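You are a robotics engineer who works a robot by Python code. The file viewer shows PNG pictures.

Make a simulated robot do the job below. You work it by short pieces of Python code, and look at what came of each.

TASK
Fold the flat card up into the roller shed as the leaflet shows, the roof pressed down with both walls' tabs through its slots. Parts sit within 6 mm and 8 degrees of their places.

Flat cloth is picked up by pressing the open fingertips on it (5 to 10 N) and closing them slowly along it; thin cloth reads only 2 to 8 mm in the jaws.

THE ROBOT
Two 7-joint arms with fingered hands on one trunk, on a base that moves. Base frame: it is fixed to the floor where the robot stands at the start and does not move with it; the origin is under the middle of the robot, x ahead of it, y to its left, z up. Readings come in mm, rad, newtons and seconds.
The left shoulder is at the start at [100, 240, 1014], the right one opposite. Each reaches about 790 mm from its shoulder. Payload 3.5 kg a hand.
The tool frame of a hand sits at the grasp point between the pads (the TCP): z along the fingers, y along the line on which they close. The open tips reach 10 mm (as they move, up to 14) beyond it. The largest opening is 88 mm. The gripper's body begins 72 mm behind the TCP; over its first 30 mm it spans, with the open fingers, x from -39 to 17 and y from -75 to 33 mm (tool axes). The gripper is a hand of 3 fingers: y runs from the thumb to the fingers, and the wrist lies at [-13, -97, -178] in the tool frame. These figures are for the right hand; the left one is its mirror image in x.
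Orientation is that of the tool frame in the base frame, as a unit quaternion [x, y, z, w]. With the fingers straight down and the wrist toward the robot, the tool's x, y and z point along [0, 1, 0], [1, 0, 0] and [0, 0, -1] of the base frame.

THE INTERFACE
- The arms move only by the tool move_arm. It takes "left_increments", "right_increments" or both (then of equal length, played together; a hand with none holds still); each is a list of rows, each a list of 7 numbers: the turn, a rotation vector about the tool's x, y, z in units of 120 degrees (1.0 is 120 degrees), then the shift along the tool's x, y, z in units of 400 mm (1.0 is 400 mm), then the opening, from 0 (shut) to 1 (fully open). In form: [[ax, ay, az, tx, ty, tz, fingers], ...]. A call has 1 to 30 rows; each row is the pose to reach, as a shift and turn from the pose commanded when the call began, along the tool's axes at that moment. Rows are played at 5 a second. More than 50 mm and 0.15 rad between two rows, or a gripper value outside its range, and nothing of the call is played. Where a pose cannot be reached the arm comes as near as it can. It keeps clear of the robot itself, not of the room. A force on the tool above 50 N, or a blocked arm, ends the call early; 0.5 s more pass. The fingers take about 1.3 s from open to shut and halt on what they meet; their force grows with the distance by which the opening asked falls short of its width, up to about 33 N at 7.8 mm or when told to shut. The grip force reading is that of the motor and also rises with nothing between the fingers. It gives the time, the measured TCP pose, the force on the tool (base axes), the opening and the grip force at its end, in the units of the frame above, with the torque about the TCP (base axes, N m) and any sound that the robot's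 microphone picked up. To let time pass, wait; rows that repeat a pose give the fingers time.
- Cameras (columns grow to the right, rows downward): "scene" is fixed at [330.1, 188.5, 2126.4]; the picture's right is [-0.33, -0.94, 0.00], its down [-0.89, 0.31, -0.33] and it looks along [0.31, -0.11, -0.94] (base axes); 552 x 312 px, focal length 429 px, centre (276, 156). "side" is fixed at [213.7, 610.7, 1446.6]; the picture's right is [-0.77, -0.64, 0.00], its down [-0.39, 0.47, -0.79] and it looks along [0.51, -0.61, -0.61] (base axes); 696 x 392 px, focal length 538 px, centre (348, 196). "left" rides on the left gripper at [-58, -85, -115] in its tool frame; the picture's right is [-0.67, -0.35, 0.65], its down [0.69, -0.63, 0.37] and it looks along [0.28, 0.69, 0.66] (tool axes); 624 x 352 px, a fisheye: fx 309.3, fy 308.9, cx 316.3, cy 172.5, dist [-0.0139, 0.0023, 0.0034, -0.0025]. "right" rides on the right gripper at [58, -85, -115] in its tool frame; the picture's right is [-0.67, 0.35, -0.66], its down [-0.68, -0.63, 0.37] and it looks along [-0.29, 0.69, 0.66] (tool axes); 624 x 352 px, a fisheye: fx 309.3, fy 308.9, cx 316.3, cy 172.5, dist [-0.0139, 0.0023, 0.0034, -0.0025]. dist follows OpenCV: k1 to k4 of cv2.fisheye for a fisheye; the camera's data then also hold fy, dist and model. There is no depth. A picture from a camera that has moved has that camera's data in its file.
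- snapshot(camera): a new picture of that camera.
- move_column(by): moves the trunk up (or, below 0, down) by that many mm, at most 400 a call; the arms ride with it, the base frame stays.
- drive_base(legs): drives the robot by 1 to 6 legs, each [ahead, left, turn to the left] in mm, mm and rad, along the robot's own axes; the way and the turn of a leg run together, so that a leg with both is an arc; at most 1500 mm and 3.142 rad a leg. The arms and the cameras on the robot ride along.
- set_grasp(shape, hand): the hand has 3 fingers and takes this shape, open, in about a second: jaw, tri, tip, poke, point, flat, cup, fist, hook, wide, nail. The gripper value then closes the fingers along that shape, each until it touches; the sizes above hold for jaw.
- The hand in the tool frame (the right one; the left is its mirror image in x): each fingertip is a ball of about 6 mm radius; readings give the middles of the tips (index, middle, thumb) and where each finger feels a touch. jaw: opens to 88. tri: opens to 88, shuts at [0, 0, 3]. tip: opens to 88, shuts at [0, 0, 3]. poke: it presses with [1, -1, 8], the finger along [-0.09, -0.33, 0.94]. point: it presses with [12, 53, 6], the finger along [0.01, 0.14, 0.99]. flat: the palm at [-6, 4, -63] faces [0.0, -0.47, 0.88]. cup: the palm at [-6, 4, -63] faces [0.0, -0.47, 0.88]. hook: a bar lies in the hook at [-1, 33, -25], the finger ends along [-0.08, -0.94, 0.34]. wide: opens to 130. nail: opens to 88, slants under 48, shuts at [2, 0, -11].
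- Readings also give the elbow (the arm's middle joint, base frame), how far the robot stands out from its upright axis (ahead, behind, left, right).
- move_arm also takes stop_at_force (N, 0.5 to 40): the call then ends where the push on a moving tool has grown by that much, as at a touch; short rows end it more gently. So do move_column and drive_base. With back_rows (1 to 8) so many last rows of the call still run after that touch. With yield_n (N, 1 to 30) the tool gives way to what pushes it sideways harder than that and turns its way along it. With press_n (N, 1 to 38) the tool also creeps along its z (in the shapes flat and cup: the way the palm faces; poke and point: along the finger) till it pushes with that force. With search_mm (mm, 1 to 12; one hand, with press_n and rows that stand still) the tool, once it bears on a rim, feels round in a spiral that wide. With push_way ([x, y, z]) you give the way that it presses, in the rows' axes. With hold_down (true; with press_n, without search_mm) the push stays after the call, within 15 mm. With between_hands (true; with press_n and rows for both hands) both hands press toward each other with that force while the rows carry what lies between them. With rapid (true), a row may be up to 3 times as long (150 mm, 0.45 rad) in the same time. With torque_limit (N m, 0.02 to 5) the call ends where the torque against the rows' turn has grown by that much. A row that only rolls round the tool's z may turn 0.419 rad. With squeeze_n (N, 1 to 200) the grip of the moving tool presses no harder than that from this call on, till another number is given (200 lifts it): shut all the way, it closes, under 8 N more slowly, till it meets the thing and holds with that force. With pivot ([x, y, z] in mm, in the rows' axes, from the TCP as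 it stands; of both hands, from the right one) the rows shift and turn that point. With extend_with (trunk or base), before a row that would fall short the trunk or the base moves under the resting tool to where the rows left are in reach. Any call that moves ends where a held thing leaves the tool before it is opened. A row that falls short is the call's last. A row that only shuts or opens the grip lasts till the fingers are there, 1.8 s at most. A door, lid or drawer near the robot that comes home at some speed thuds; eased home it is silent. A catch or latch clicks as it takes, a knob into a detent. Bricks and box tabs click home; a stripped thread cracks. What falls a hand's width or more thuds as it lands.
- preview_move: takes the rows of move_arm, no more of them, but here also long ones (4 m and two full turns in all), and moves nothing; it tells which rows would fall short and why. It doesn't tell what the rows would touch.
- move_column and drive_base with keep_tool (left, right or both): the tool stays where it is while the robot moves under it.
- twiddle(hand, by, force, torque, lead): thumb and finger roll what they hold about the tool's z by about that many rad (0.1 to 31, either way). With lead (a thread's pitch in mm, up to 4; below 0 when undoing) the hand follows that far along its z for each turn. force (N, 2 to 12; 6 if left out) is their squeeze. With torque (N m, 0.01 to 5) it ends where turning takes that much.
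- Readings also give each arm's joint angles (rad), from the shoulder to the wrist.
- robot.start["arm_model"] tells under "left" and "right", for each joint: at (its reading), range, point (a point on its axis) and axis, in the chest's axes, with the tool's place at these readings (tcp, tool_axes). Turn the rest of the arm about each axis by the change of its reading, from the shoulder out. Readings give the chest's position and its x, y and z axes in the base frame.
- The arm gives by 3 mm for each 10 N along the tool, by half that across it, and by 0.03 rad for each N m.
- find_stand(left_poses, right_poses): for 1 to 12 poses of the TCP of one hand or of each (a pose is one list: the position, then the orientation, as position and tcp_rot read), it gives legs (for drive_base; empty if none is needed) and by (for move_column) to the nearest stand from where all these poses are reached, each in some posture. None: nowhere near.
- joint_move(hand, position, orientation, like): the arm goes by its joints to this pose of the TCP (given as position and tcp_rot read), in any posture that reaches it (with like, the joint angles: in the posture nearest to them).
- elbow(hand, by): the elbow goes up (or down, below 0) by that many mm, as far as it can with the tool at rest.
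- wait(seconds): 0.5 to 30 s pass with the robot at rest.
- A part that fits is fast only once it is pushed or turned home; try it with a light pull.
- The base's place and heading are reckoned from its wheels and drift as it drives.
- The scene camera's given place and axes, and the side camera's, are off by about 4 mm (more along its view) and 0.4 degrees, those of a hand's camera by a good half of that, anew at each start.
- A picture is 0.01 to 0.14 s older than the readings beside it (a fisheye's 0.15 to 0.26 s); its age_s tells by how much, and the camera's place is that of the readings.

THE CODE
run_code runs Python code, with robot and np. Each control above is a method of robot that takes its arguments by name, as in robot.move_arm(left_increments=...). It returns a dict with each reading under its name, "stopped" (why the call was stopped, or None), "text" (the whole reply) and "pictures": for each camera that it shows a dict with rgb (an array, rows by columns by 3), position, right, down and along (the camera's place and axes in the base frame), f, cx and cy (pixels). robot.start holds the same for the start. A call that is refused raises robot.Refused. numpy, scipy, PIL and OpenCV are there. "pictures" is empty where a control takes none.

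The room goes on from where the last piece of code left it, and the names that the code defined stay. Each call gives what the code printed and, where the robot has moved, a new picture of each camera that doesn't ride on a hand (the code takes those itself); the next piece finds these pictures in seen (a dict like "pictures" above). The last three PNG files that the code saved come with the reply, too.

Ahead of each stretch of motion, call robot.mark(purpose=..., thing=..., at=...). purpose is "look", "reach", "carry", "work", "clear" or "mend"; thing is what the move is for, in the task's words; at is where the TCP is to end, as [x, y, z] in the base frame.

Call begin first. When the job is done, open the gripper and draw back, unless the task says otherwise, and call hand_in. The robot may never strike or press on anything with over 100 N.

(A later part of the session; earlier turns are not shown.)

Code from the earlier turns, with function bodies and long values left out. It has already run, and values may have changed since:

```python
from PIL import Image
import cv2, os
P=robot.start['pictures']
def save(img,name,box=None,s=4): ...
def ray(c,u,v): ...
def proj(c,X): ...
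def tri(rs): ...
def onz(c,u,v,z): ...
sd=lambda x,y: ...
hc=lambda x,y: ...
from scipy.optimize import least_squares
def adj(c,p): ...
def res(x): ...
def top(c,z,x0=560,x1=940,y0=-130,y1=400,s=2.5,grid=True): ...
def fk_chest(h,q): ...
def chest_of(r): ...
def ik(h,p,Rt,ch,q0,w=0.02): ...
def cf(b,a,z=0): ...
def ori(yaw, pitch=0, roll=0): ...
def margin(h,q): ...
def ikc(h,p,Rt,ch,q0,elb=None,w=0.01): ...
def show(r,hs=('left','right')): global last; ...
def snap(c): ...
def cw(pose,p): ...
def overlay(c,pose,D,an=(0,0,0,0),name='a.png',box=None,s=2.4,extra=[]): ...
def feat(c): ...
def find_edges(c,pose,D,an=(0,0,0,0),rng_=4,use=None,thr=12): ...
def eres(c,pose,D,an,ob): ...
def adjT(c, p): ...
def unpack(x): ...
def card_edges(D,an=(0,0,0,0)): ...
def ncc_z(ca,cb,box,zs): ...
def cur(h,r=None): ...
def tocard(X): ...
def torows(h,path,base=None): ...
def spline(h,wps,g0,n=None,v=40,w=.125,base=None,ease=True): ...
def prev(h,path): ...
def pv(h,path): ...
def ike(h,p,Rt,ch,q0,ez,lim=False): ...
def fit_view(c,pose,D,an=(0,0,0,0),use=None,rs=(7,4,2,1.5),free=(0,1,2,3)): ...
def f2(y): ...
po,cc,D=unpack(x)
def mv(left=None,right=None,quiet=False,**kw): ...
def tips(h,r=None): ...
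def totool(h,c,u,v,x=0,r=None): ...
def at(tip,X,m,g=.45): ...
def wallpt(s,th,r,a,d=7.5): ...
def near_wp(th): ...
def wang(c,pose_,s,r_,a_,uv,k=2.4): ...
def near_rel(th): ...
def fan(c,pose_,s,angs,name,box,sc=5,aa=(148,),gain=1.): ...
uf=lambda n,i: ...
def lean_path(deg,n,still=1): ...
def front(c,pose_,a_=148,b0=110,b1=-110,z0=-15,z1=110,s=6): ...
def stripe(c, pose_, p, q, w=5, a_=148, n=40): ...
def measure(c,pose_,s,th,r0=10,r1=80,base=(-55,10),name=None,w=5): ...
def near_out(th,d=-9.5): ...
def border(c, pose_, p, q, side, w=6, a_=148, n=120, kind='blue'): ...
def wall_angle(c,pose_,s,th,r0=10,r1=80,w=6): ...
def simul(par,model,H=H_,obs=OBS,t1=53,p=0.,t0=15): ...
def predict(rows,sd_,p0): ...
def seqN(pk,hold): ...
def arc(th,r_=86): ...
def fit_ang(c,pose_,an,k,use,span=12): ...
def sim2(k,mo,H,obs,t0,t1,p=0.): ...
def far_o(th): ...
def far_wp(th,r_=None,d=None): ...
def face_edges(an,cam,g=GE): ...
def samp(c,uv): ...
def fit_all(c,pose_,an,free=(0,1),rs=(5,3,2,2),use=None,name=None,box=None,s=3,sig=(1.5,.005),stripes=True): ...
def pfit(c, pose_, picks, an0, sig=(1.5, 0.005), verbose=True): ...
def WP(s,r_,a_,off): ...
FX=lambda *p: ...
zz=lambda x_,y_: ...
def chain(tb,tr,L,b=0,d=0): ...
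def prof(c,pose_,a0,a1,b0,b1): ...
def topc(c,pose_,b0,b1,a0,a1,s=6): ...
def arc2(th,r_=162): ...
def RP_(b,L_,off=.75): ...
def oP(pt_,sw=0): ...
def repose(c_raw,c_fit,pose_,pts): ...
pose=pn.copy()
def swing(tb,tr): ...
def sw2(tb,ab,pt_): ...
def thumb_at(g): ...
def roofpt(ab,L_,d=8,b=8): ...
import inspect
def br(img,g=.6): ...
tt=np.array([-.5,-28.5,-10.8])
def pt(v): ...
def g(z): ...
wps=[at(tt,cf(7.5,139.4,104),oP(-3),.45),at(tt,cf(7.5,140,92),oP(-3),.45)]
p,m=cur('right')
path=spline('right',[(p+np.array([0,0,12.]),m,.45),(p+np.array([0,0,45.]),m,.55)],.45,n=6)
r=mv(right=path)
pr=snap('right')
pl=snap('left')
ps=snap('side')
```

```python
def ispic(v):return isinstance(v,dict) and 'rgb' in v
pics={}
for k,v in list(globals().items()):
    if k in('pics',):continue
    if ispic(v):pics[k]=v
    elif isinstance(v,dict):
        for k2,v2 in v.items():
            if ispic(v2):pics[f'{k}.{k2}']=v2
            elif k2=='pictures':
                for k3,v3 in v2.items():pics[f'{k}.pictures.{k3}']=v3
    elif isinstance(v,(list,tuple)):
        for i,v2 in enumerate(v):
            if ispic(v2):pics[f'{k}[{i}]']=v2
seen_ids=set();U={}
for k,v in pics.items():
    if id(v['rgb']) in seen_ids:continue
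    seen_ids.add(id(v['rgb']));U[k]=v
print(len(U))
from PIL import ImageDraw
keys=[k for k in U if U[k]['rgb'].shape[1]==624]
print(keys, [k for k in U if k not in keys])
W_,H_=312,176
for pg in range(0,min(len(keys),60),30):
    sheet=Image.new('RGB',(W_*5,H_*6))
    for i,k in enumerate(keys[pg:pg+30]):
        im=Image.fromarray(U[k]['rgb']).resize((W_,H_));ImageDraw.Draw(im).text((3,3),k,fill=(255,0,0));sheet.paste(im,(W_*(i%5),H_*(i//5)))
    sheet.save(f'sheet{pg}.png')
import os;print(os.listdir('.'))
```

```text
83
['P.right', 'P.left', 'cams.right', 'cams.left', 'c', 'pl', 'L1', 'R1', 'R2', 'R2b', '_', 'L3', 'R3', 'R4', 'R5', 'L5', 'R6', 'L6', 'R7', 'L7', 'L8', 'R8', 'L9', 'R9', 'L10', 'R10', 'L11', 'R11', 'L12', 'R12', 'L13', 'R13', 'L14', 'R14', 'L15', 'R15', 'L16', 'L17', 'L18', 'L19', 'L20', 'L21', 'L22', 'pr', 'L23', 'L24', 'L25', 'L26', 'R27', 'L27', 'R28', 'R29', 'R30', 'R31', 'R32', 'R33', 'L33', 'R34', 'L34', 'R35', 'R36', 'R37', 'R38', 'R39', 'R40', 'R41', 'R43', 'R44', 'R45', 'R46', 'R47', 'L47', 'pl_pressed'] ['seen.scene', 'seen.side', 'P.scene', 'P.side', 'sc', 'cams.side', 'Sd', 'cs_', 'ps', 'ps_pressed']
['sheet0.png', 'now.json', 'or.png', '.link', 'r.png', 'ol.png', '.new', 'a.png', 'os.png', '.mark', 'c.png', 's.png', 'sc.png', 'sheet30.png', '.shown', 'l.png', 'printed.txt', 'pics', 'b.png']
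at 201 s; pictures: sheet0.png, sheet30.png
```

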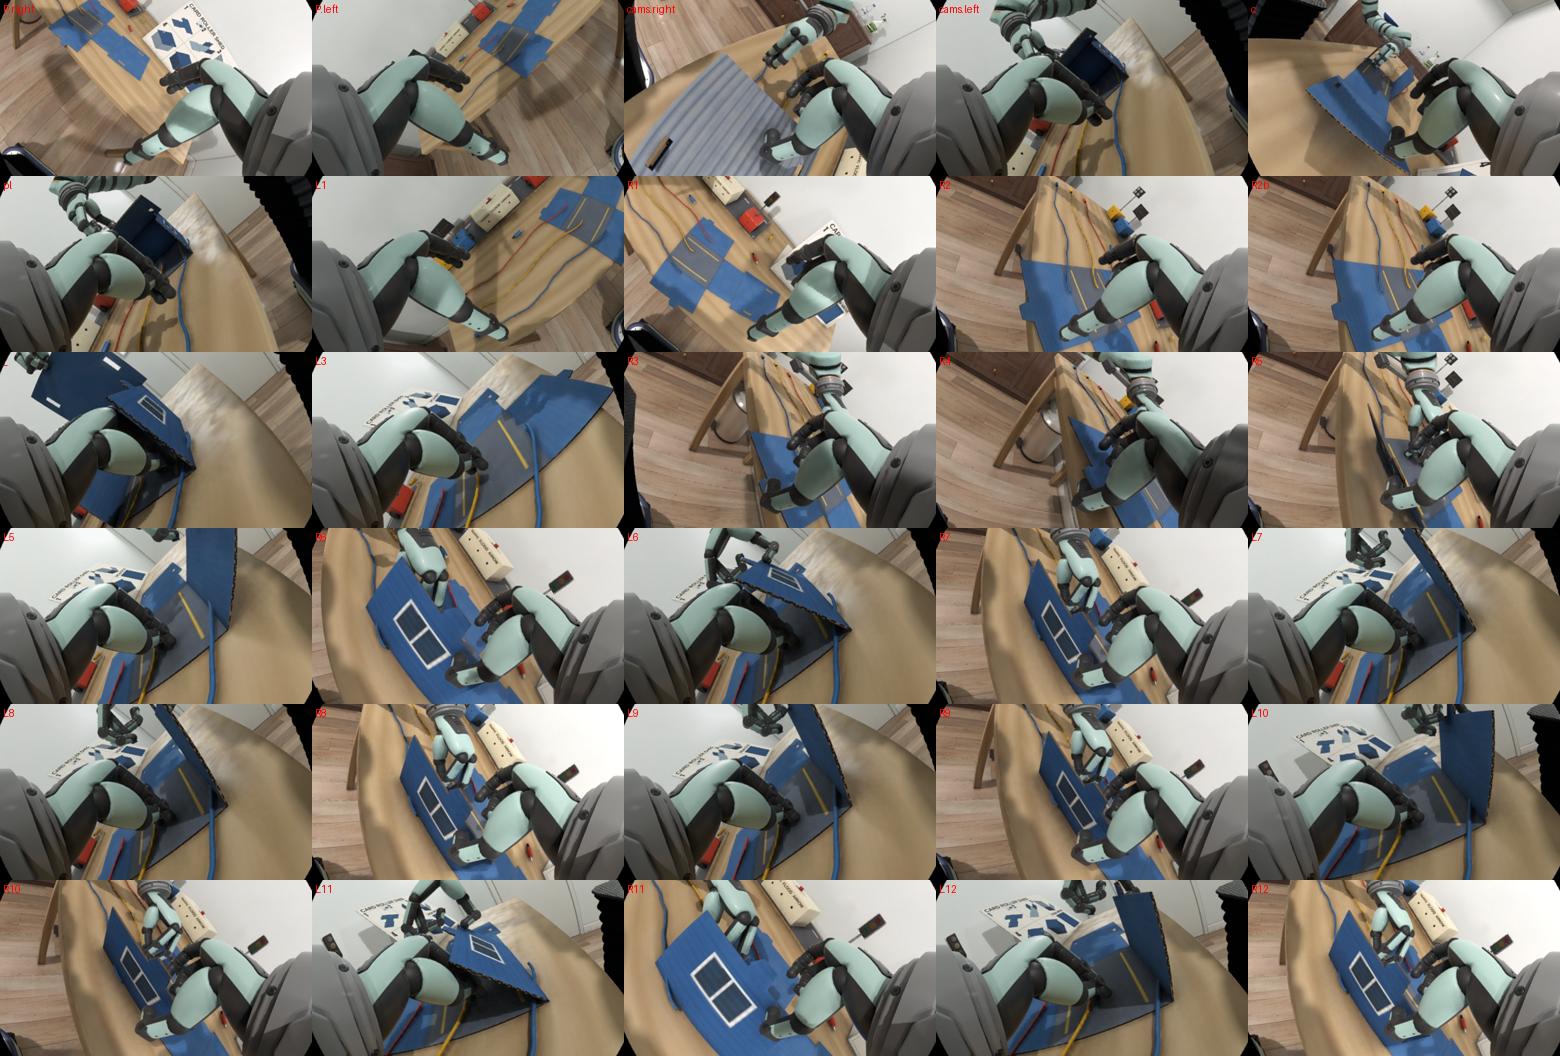

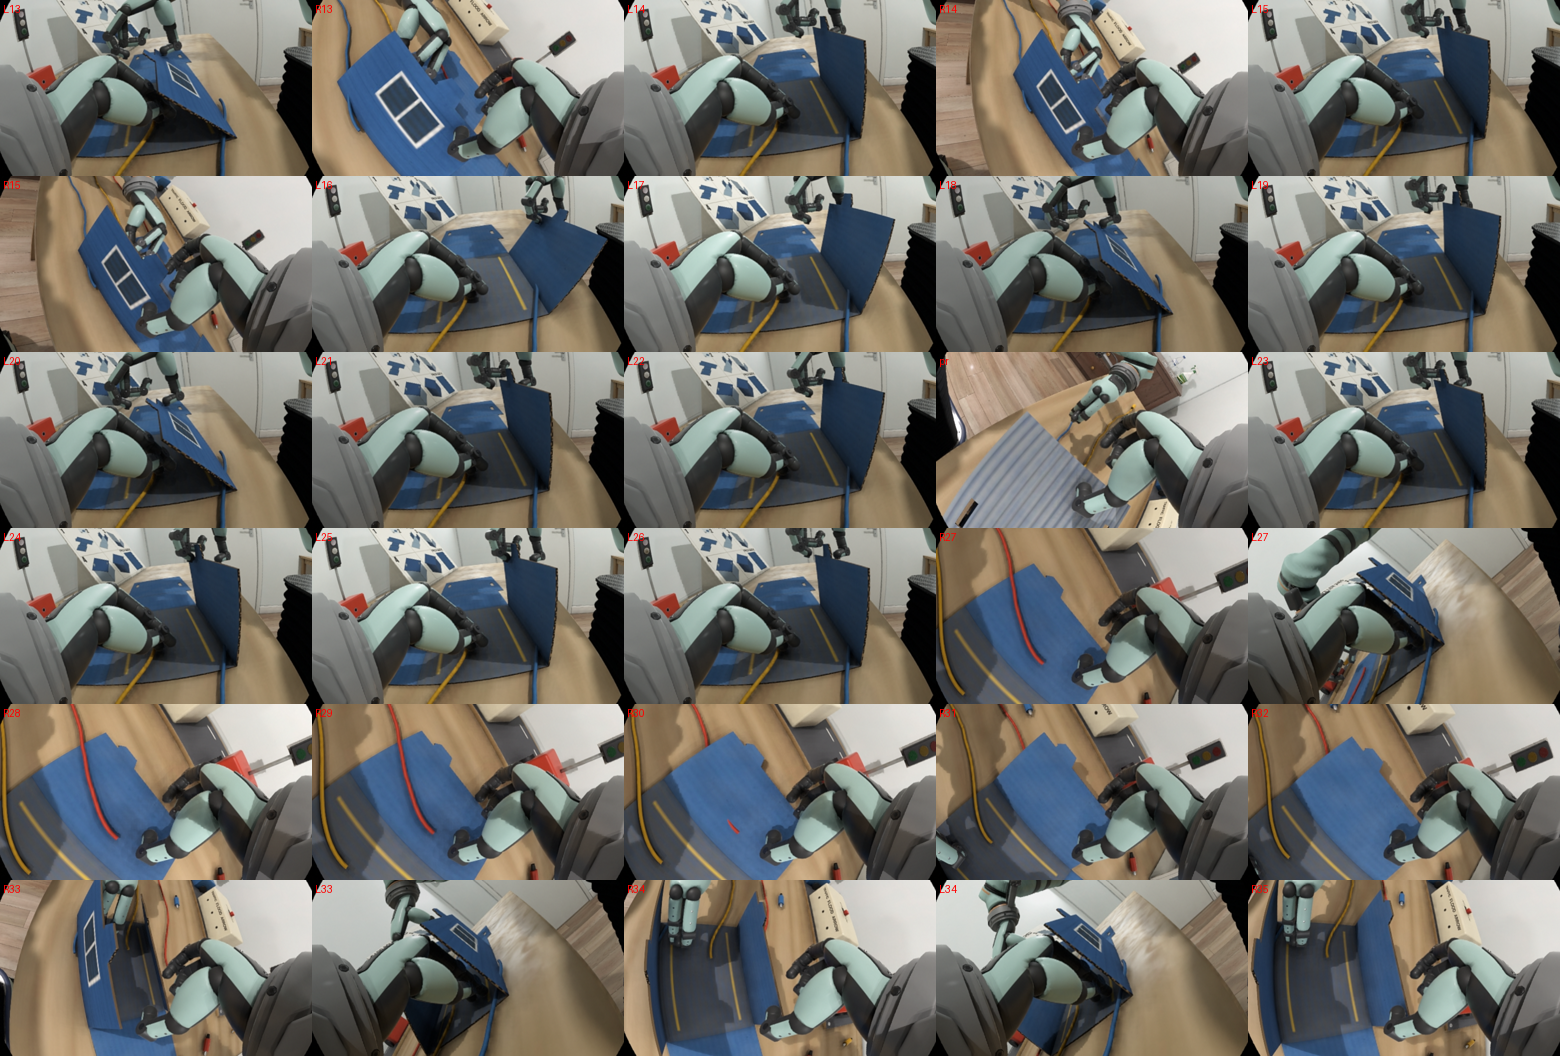

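```python
def crop(k,box,s,g=.8):
    im=Image.fromarray(br(U[k]['rgb'],g)).crop(box);return im.resize((int(im.width*s),int(im.height*s)),Image.BICUBIC)
sh=Image.new('RGB',(1600,1100))
for i,(k,box) in enumerate([('R2',(150,230,230,310)),('R32',(230,55,310,135)),('L3',(480,20,560,100)),('R13',(200,110,280,190)),('R11',(230,130,310,210)),('R31',(230,50,310,130))]):
    sh.paste(crop(k,box,6.6),(530*(i%3),550*(i//3)))
sh.save('a.png')
crop('P.right',(270,0,470,190),6,1).save('b.png')
im=Image.fromarray(P['side']['rgb']).crop((200,0,420,200));im.resize((1320,1200),Image.BICUBIC).save('c.png')
```

```text
at 201 s; pictures: a.png, b.png, c.png
```

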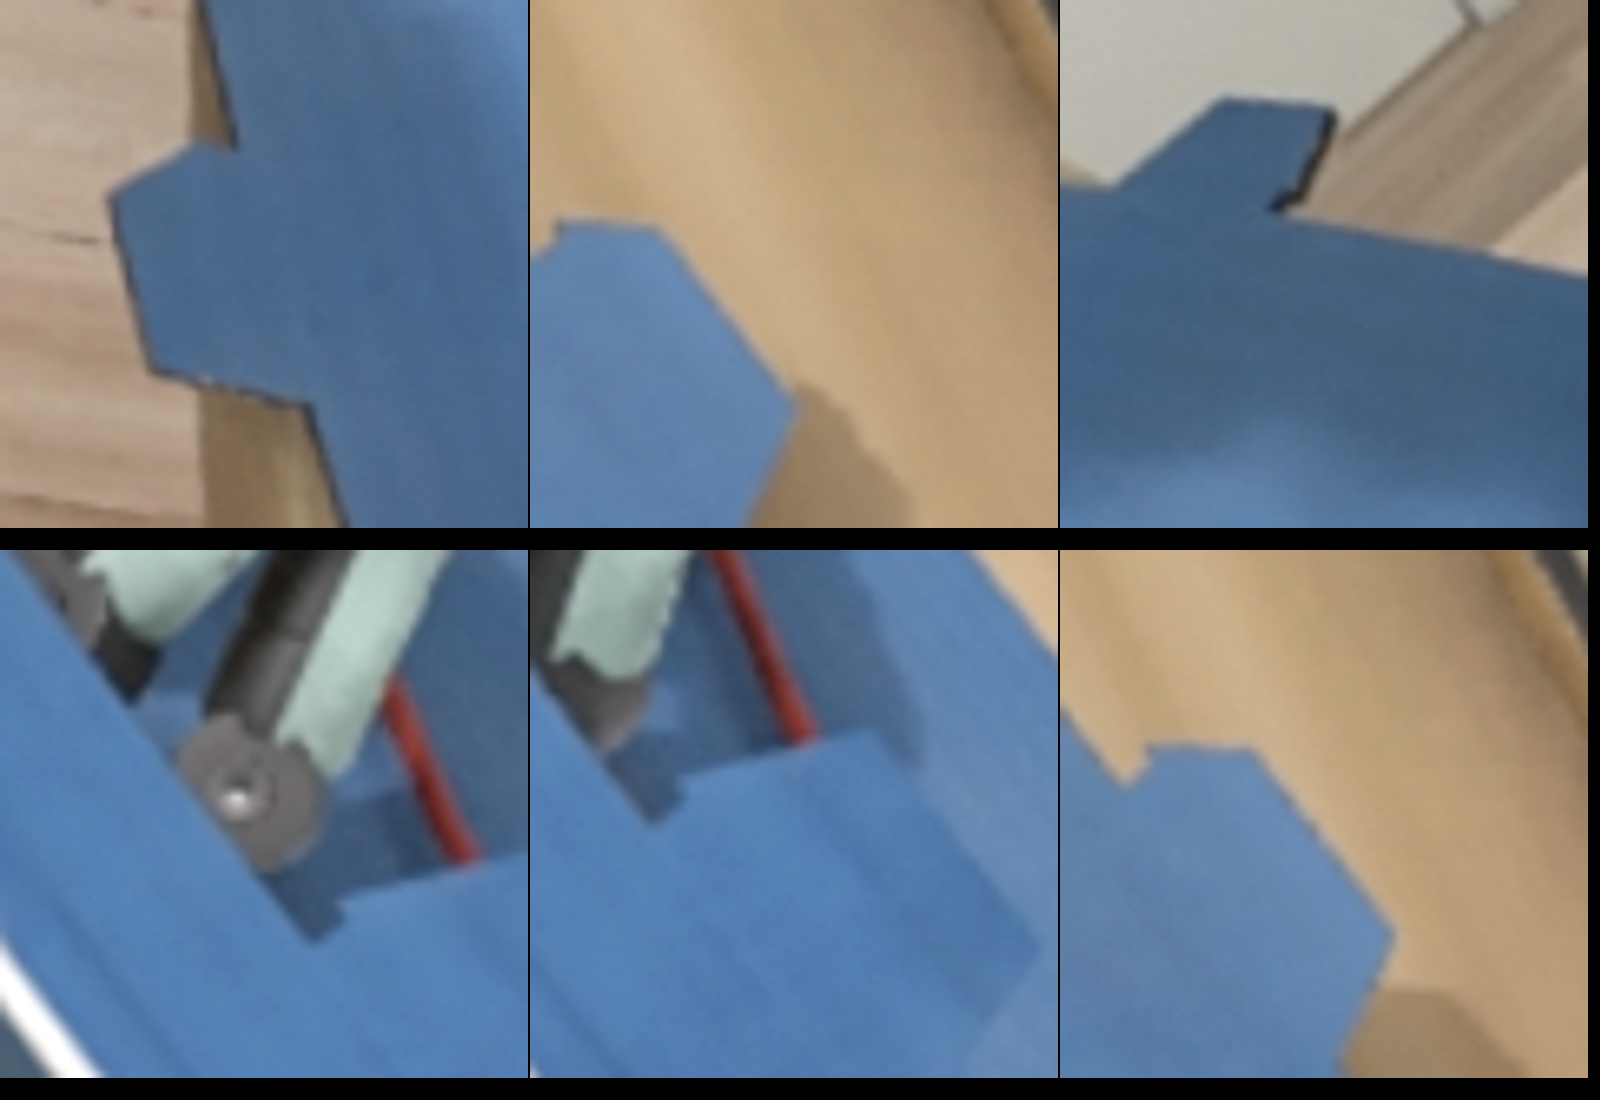

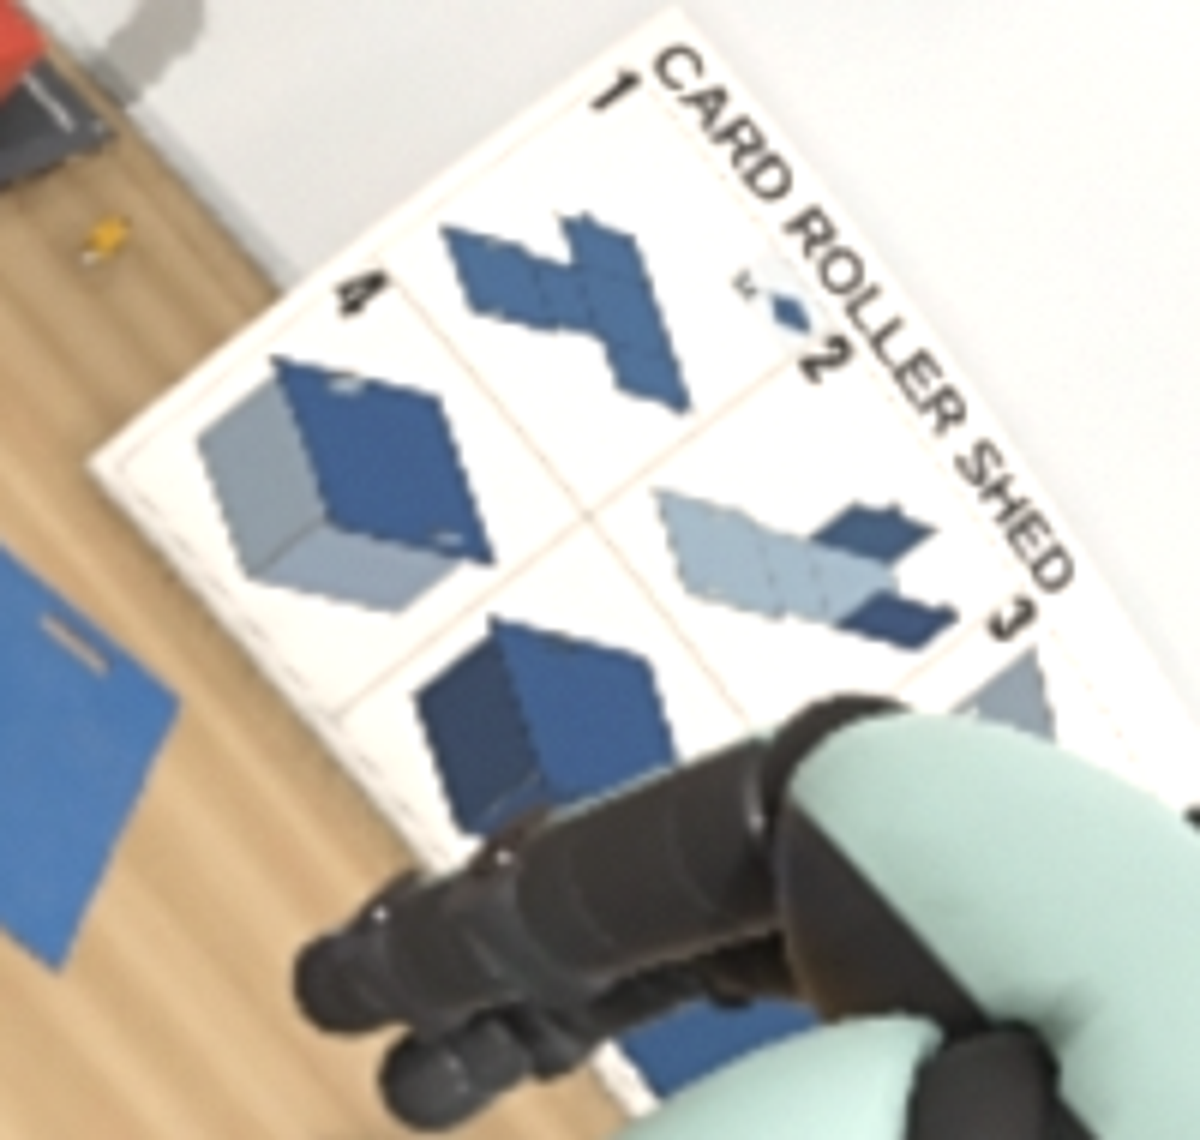

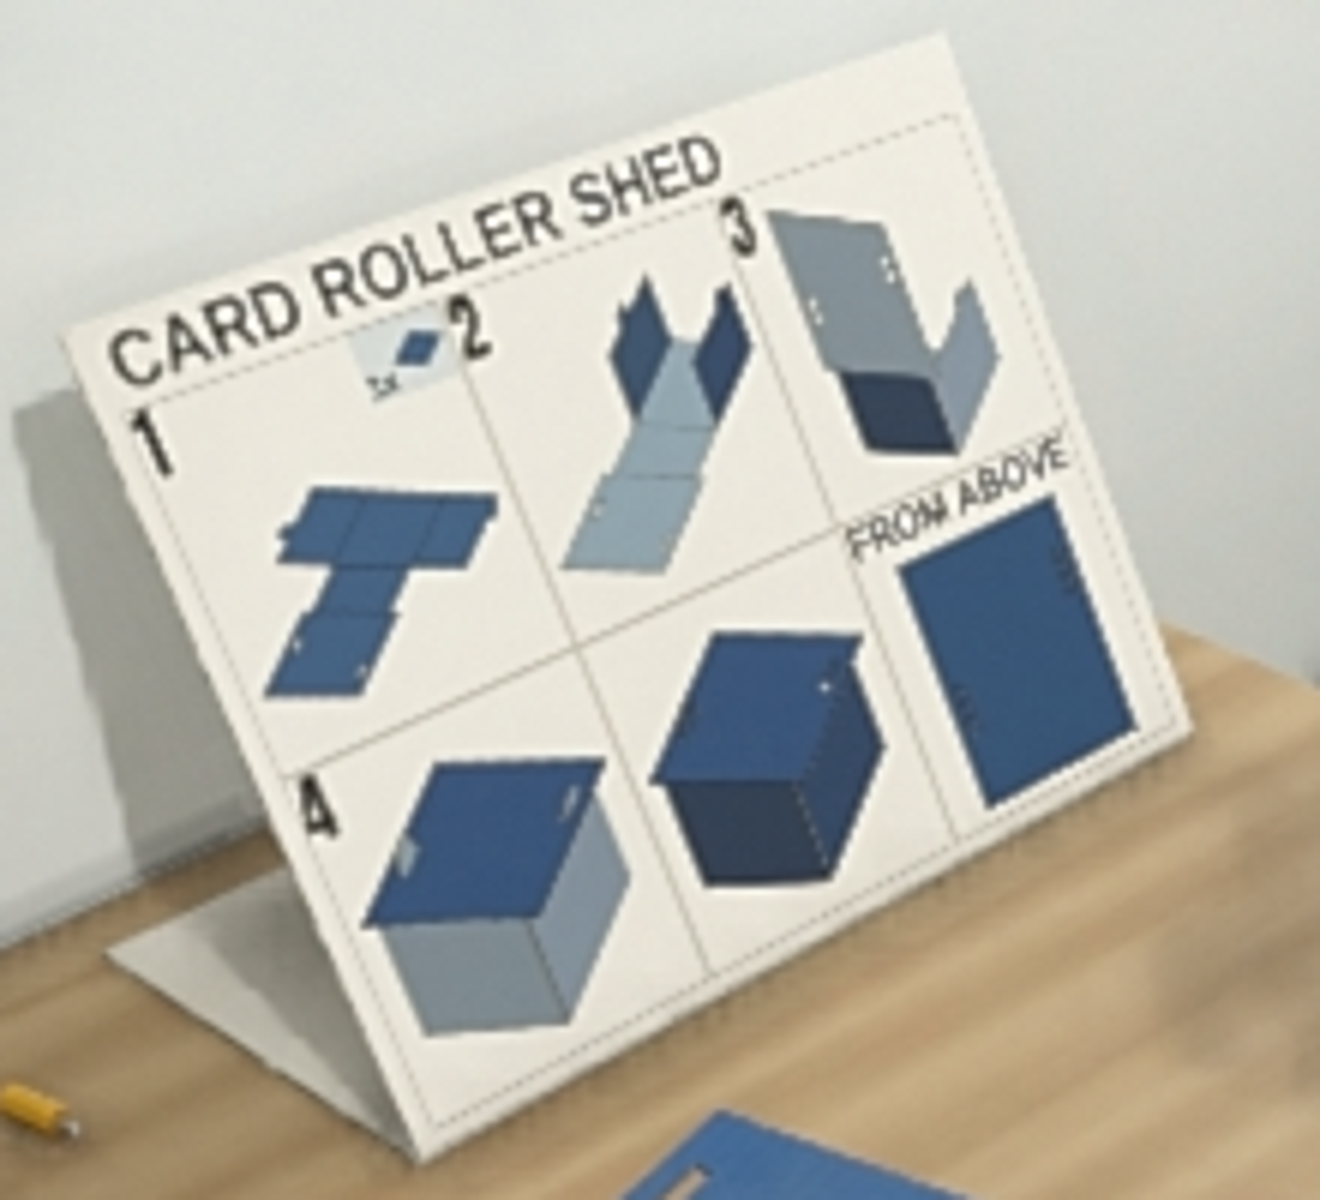

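```python
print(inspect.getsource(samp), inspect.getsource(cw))
def rect(c,fn,ur,vr,s=25):
    u=np.arange(ur[0],ur[1],1/s);v=np.arange(vr[1],vr[0],-1/s);UU,VV=np.meshgrid(u,v)
    X=fn(UU.ravel(),VV.ravel());uv=proj(c,X).astype(np.float32)-.5
    im=cv2.remap(br(c['rgb'],.8),uv[:,0].reshape(UU.shape),uv[:,1].reshape(UU.shape),cv2.INTER_CUBIC)
    for x in range(int(np.ceil(ur[0]/5)*5),int(ur[1]),5):
        cv2.line(im,(int((x-ur[0])*s),0),(int((x-ur[0])*s),12),(255,0,0),1);cv2.putText(im,str(x),(int((x-ur[0])*s),25),0,.4,(255,0,0))
    for y in range(int(np.ceil(vr[0]/5)*5),int(vr[1]),5):
        cv2.line(im,(0,int((vr[1]-y)*s)),(12,int((vr[1]-y)*s)),(255,0,0),1);cv2.putText(im,str(y),(14,int((vr[1]-y)*s)),0,.4,(255,0,0))
    return Image.fromarray(im)
def wallf(s,t,po=pose):
    t=np.radians(t);return lambda a,r:cw(po,np.stack([s*(60.5+r*np.cos(t)),a,r*np.sin(t)],1))
sh=Image.new('RGB',(1500,1500))
pose0=np.array(pose,float)
for i,(k,s_,t,ac) in enumerate([('R2',-1,0,62),('R28',1,0,114),('R29',1,2,114),('R27',1,0,114)]):
    sh.paste(rect(adjT(U[k],cc['right']),wallf(s_,t),(ac-25,ac+25),(72,110),15),(750*(i%2),600*(i//2)))
sh.crop((0,0,1500,1200)).save('a.png')
```

```text
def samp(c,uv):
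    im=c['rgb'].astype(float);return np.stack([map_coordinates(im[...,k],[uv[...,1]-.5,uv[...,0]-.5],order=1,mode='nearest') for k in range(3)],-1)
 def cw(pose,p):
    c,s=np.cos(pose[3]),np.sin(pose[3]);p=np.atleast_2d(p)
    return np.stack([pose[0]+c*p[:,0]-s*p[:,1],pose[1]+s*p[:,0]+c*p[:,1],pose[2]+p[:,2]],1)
at 201 s; pictures: a.png
```

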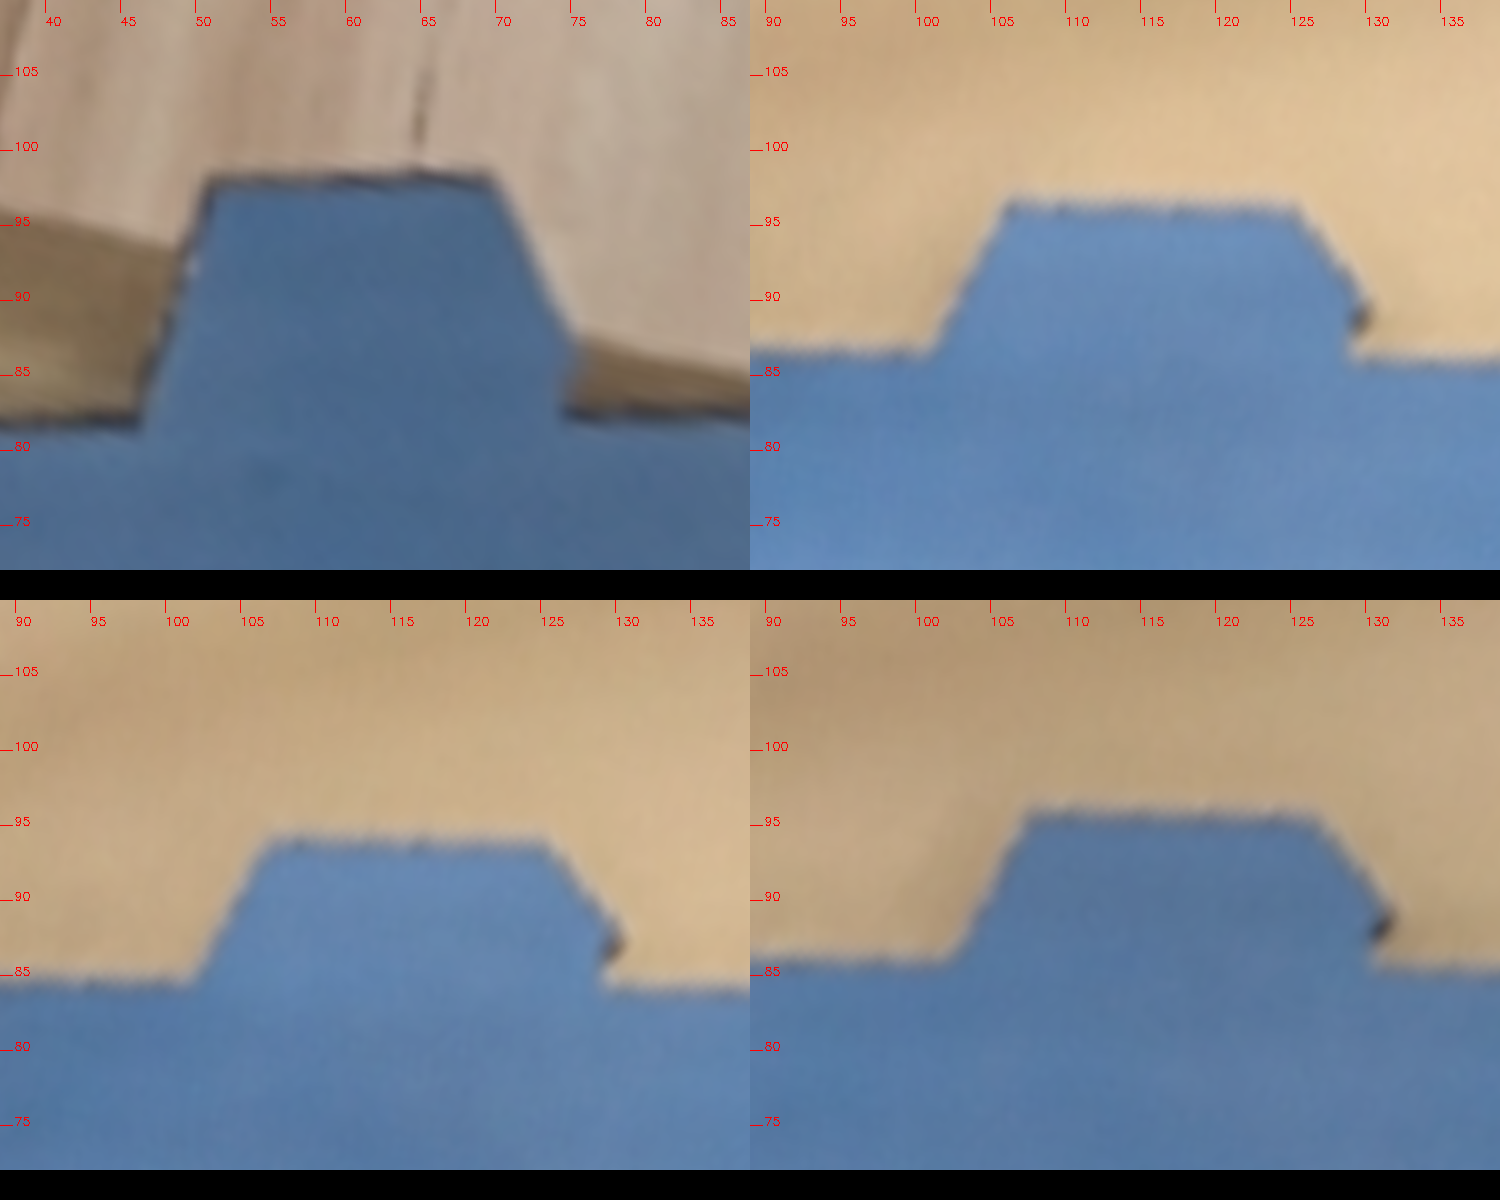

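```python
print(last.get('right_touch'), tips('right'))
picks={'right':[(RP_(-73.2,162.4),(366/2,238/2)),(RP_(73.2,162.4),(779/2,618/2)),(RP_(-61.4,77.1),(144/2,585/2)),(RP_(-54.3,77.1),(170/2,607/2)),(RP_(-61.4,47),(77/2,684/2)),(RP_(54.3,129),(678/2,690/2))],
'side':[(RP_(-73.2,162.4),(160+590/7,205+580/7)),(RP_(-73.2,0),(160+1047/7,205+296/7)),(RP_(73.2,0),(160+570/7,205+80/7)),(pt([-61,148,-1]),(160+608/7,205+966/7)),(pt([-61,0,-1]),(160+1003/7,205+548/7)),(pt([60.5,148,0]),(160+215/7,205+748/7))],
'left':[(RP_(-73.2,0,0),(250+728/10,50+168/10)),(pt([-61,148,-1]),(200+931/5,15+690/5))]}
cams={'right':adjT(pr,cc['right']),'side':adjT(ps,cc['side']),'left':adjT(pl,cc['left'])}
o=least_squares(g,np.r_[0,7,0,86,77,np.zeros(18)],x_scale='jac')
print(o.x[:5],np.degrees(o.x[2]),np.sqrt(np.diag(np.linalg.inv(o.jac.T@o.jac)))[:5]); print((o.fun*.6).round(1))
pose2=np.array(pose,float);pose2[[0,1,3]]+=o.x[:3]
print(tocard(pose2[:3]), tocard(cams['left']['position']))
overlay(cams['right'],pose2,D,(91.8,91,*o.x[3:5]),name='or.png')
overlay(cams['side'],pose2,D,(91.8,91,*o.x[3:5]),name='os.png',box=(160,205,320,345),s=7)
```

```text
None [[  8.79 196.91 131.95]
 [ 15.02 166.19 163.03]
 [  8.21 136.26 134.53]]
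[ 0.9   7.45 -0.   84.81 78.92] -0.04576556467532464 [0.87 1.2  0.   0.6  0.71]
[-0.3 -0.5  0.6 -0.2 -0.3 -0.1  0.   0.9  0.7 -0.4 -1.   0.1 -1.4  0.1 -0.3  0.5 -0.5 -0.1 -0.9  0.2  0.2 -0.4 -0.3  0.2  0.8  0.7  0.4  0.4 -0.2 -0.9 -0.2
  0.1 -0.2 -0.3 -0.3 -0.1 -0.2 -0.6 -0.1  0.9 -0.4  1.  -0.1 -0.5 -0.4  0.2]
[1.94 7.25 0.  ] [-84.43 405.76  95.52]
at 201 s; pictures: or.png, os.png
```

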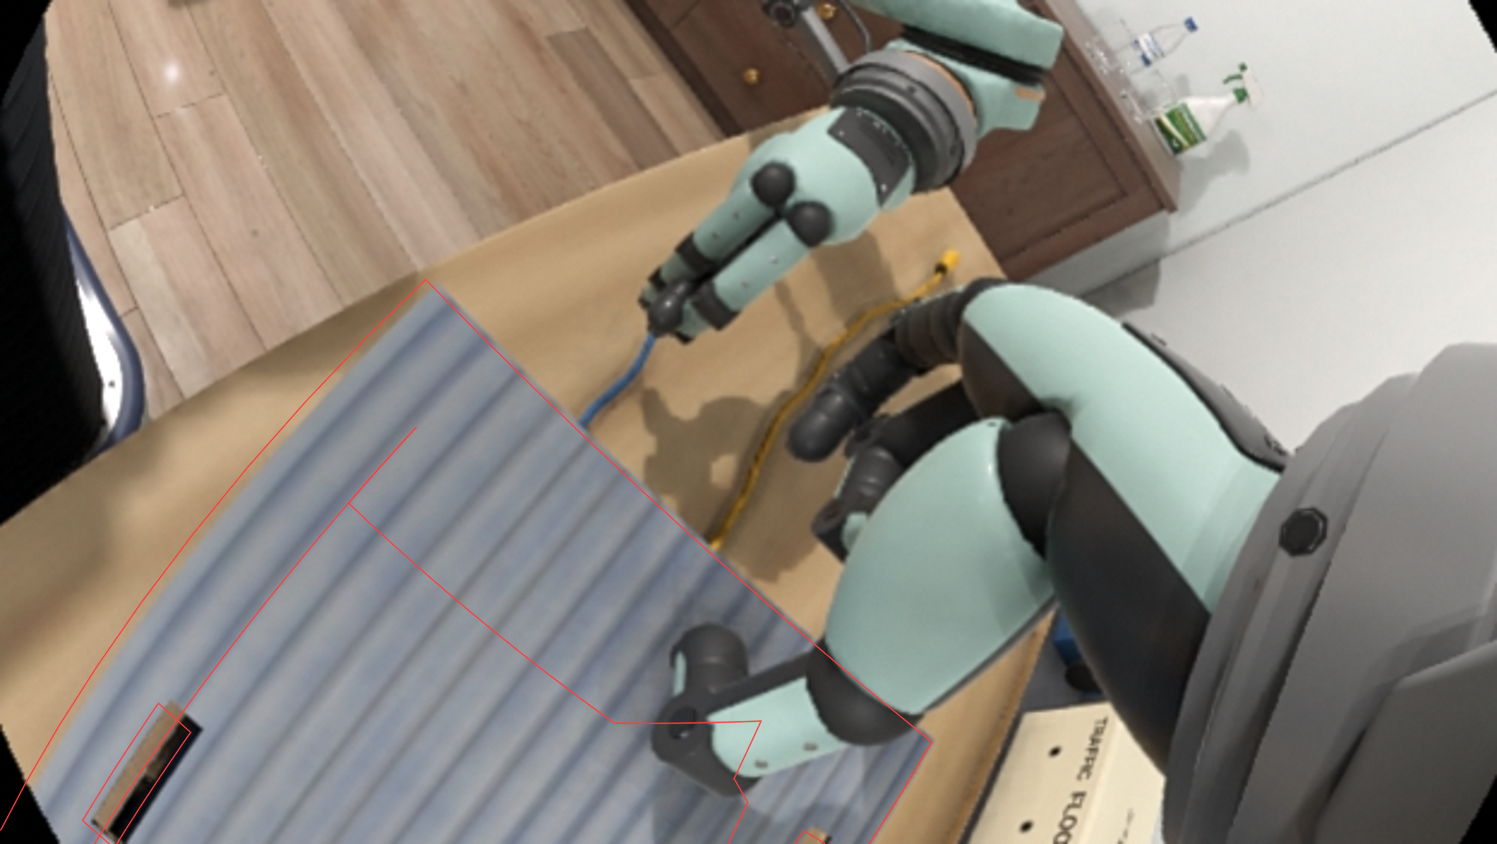

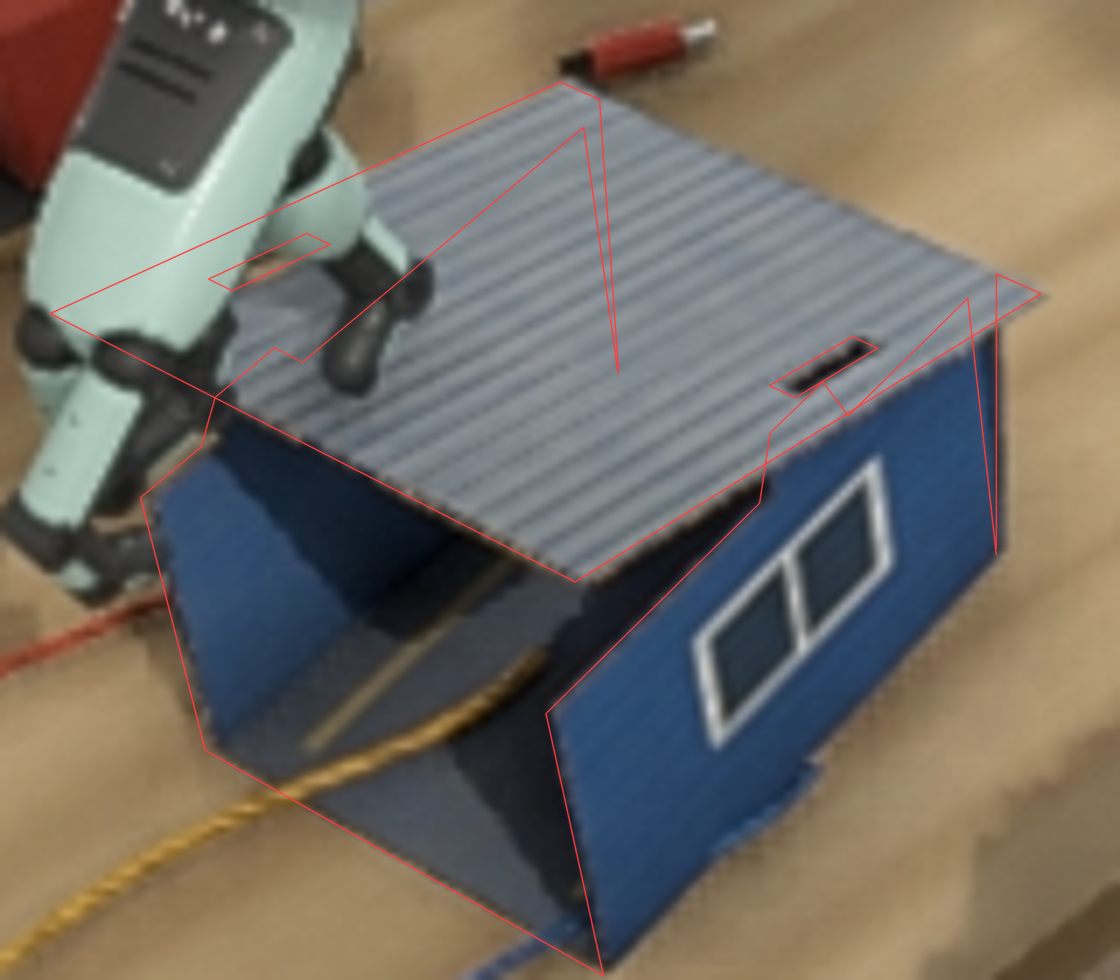

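```python
pose=np.array(pose,float); pose[:2]=cf(1.5,7)[:2]; O=pose[:3].copy()
tt=np.array(last['right_fingertips'][2],float); print(tt,tips('right')[2])
wps=[at(tt,cf(6.5,a_,z_),oP(-3),.55) for a_,z_ in [(134.5,128.5),(139.5,121),(142.3,112),(143,102),(143,91.5)]]
path=spline('right',wps,.55,n=16)
for p in path: print(tocard(p[0]+p[1]@tt).round(1),end=' ')
robot.mark(purpose='mend',thing='roof',at=[float(x) for x in path[-1][0]])
r=mv(right=path,stop_at_force=3.5)
def extra(r):
    return [l for l in r['text'].split('\n') if not l.startswith(('left','right','t:','trunk','robot x','stands','chest'))]
print(extra(r), r.get('right_touch'))
print(tips('right'))
RA=snap('right'); LA=snap('left'); SA=snap('side')
save(RA['rgb'],'r.png',None,2)
save(br(LA['rgb']),'l.png',(250,50,350,150),10)
save(br(SA['rgb'],.8),'s.png',(160,205,320,345),7)
```

```text
[  0.  -31.1 -10.5] [  6.71 129.26 134.53]
[  6.6 130.3 133.5] [  6.5 132.4 131.1] [  6.5 134.4 128.6] [  6.5 136.4 126. ] [  6.5 138.3 123.3] [  6.5 139.7 120.5] [  6.5 140.9 117.5] [  6.5 141.9 114.3] [  6.5 142.4 111.2] [  6.5 142.7 108. ] [  6.5 142.9 104.7] [  6.5 143.  101.5] [  6.5 143.   98.3] [  6.5 143.   95.1] [  6.5 143.   92.6] [  6.5 143.   91.5] t 204.6 stopped stopped in row 16 (right hand): the force on the tool changed by as much as was asked; the commanded pose now lies on the row's line, as far along as the tool got
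  left [684.8 433.5 798.9] F [ 0.8  0.5 -0.5] T [-0.02 -0.04  0.01] w 0.1 33.5 q [ 0.35  1.15 -0.    1.81  2.63 -1.43 -0.84] elb [391. 669. 885.]
  right [731.3 345.6 841.6] F [-0.1  0.6  1.3] T [-0.05 -0.01  0.01] w 48.1 0.0 q [ 1.67  0.14 -0.88  1.15  1.89 -1.57 -0.03] elb [631.   5. 963.]
["stopped in row 16 (right hand): the force on the tool changed by as much as was asked; the commanded pose now lies on the row's line, as far along as the tool got"] [None, None, [-4.2, -26.6, -4.6]]
[[  6.83 203.86  89.74]
 [ 13.31 173.24 120.87]
 [  6.26 143.22  92.53]]
at 205 s; pictures: scene, side, r.png, l.png, s.png
```

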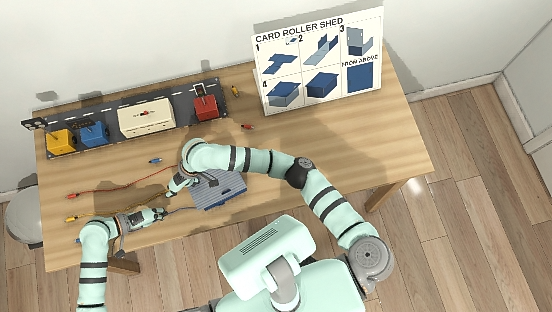

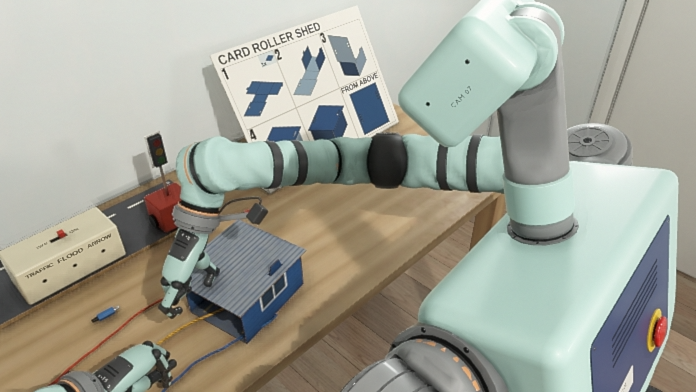

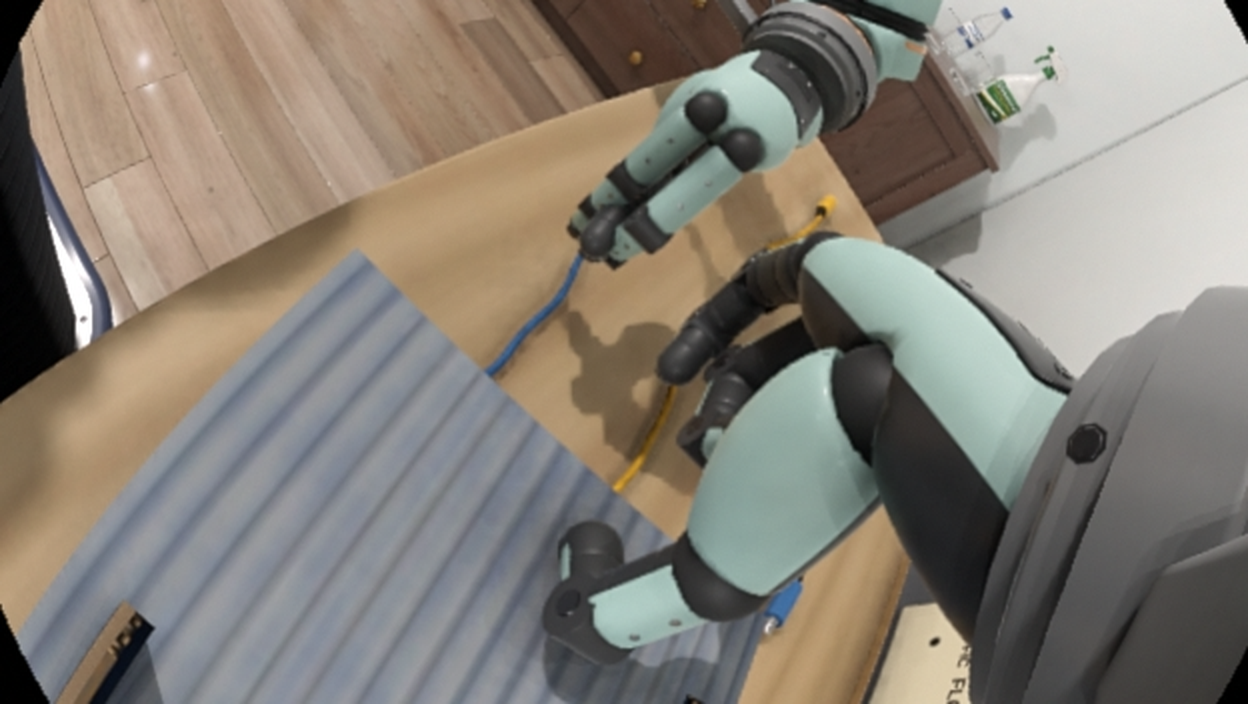

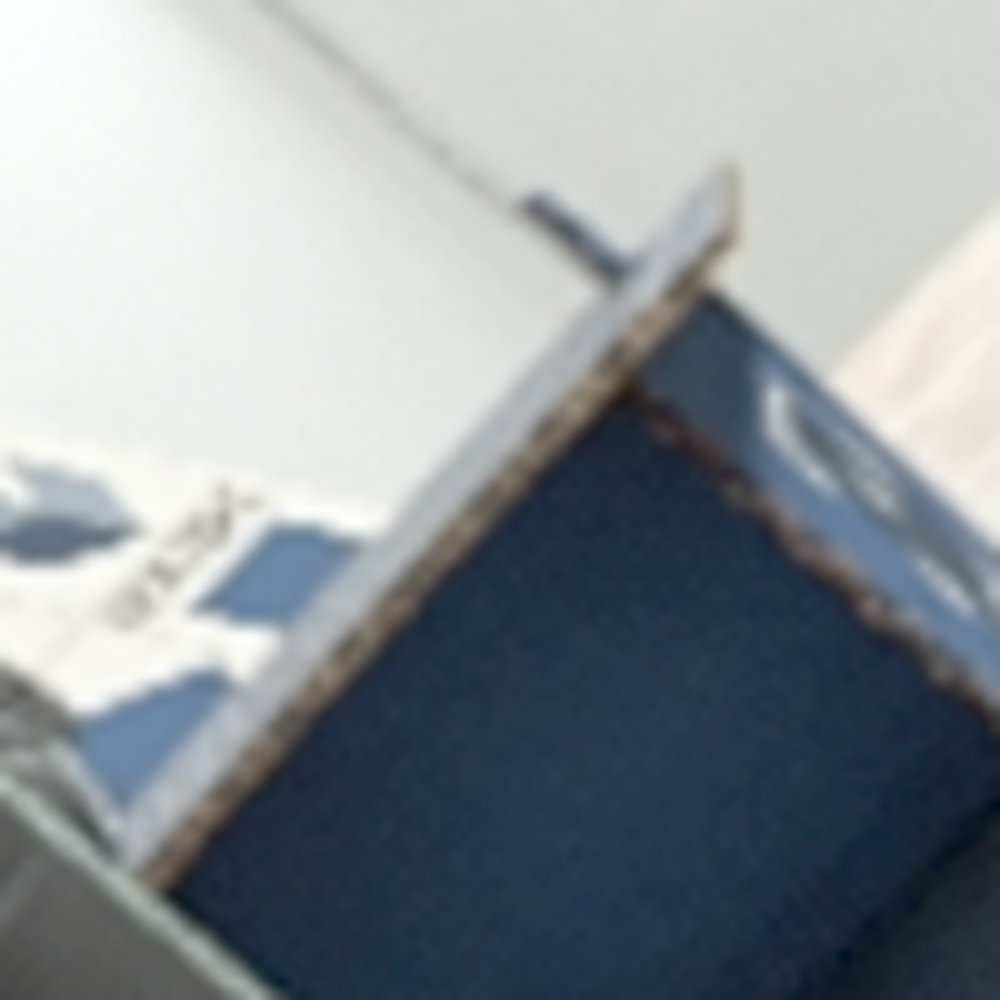

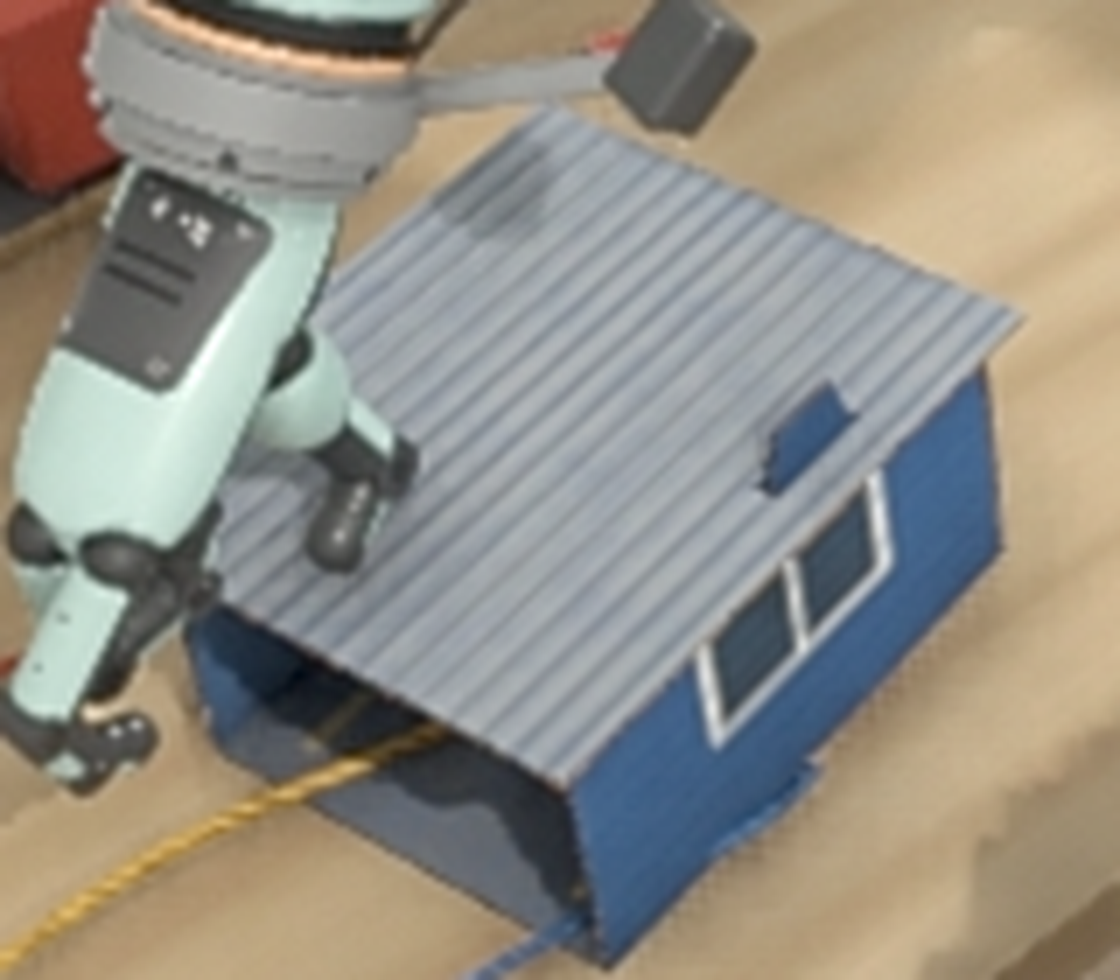

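```python
def avg(c,n=4):
    L_=[snap(c) for _ in range(n)];o_=dict(L_[-1]);o_['rgb']=np.mean([x['rgb'] for x in L_],0).round().astype(np.uint8);return o_
RA=avg('right',3)
save(br(RA['rgb'],.6),'r.png',(35,290,95,350),16)
save(br(SA['rgb'],.7),'s.png',(258,250,292,284),28)
print(tocard(adjT(RA,cc['right'])['position']))
```

```text
[-51.39  91.63 202.7 ]
at 205 s; pictures: r.png, s.png
```

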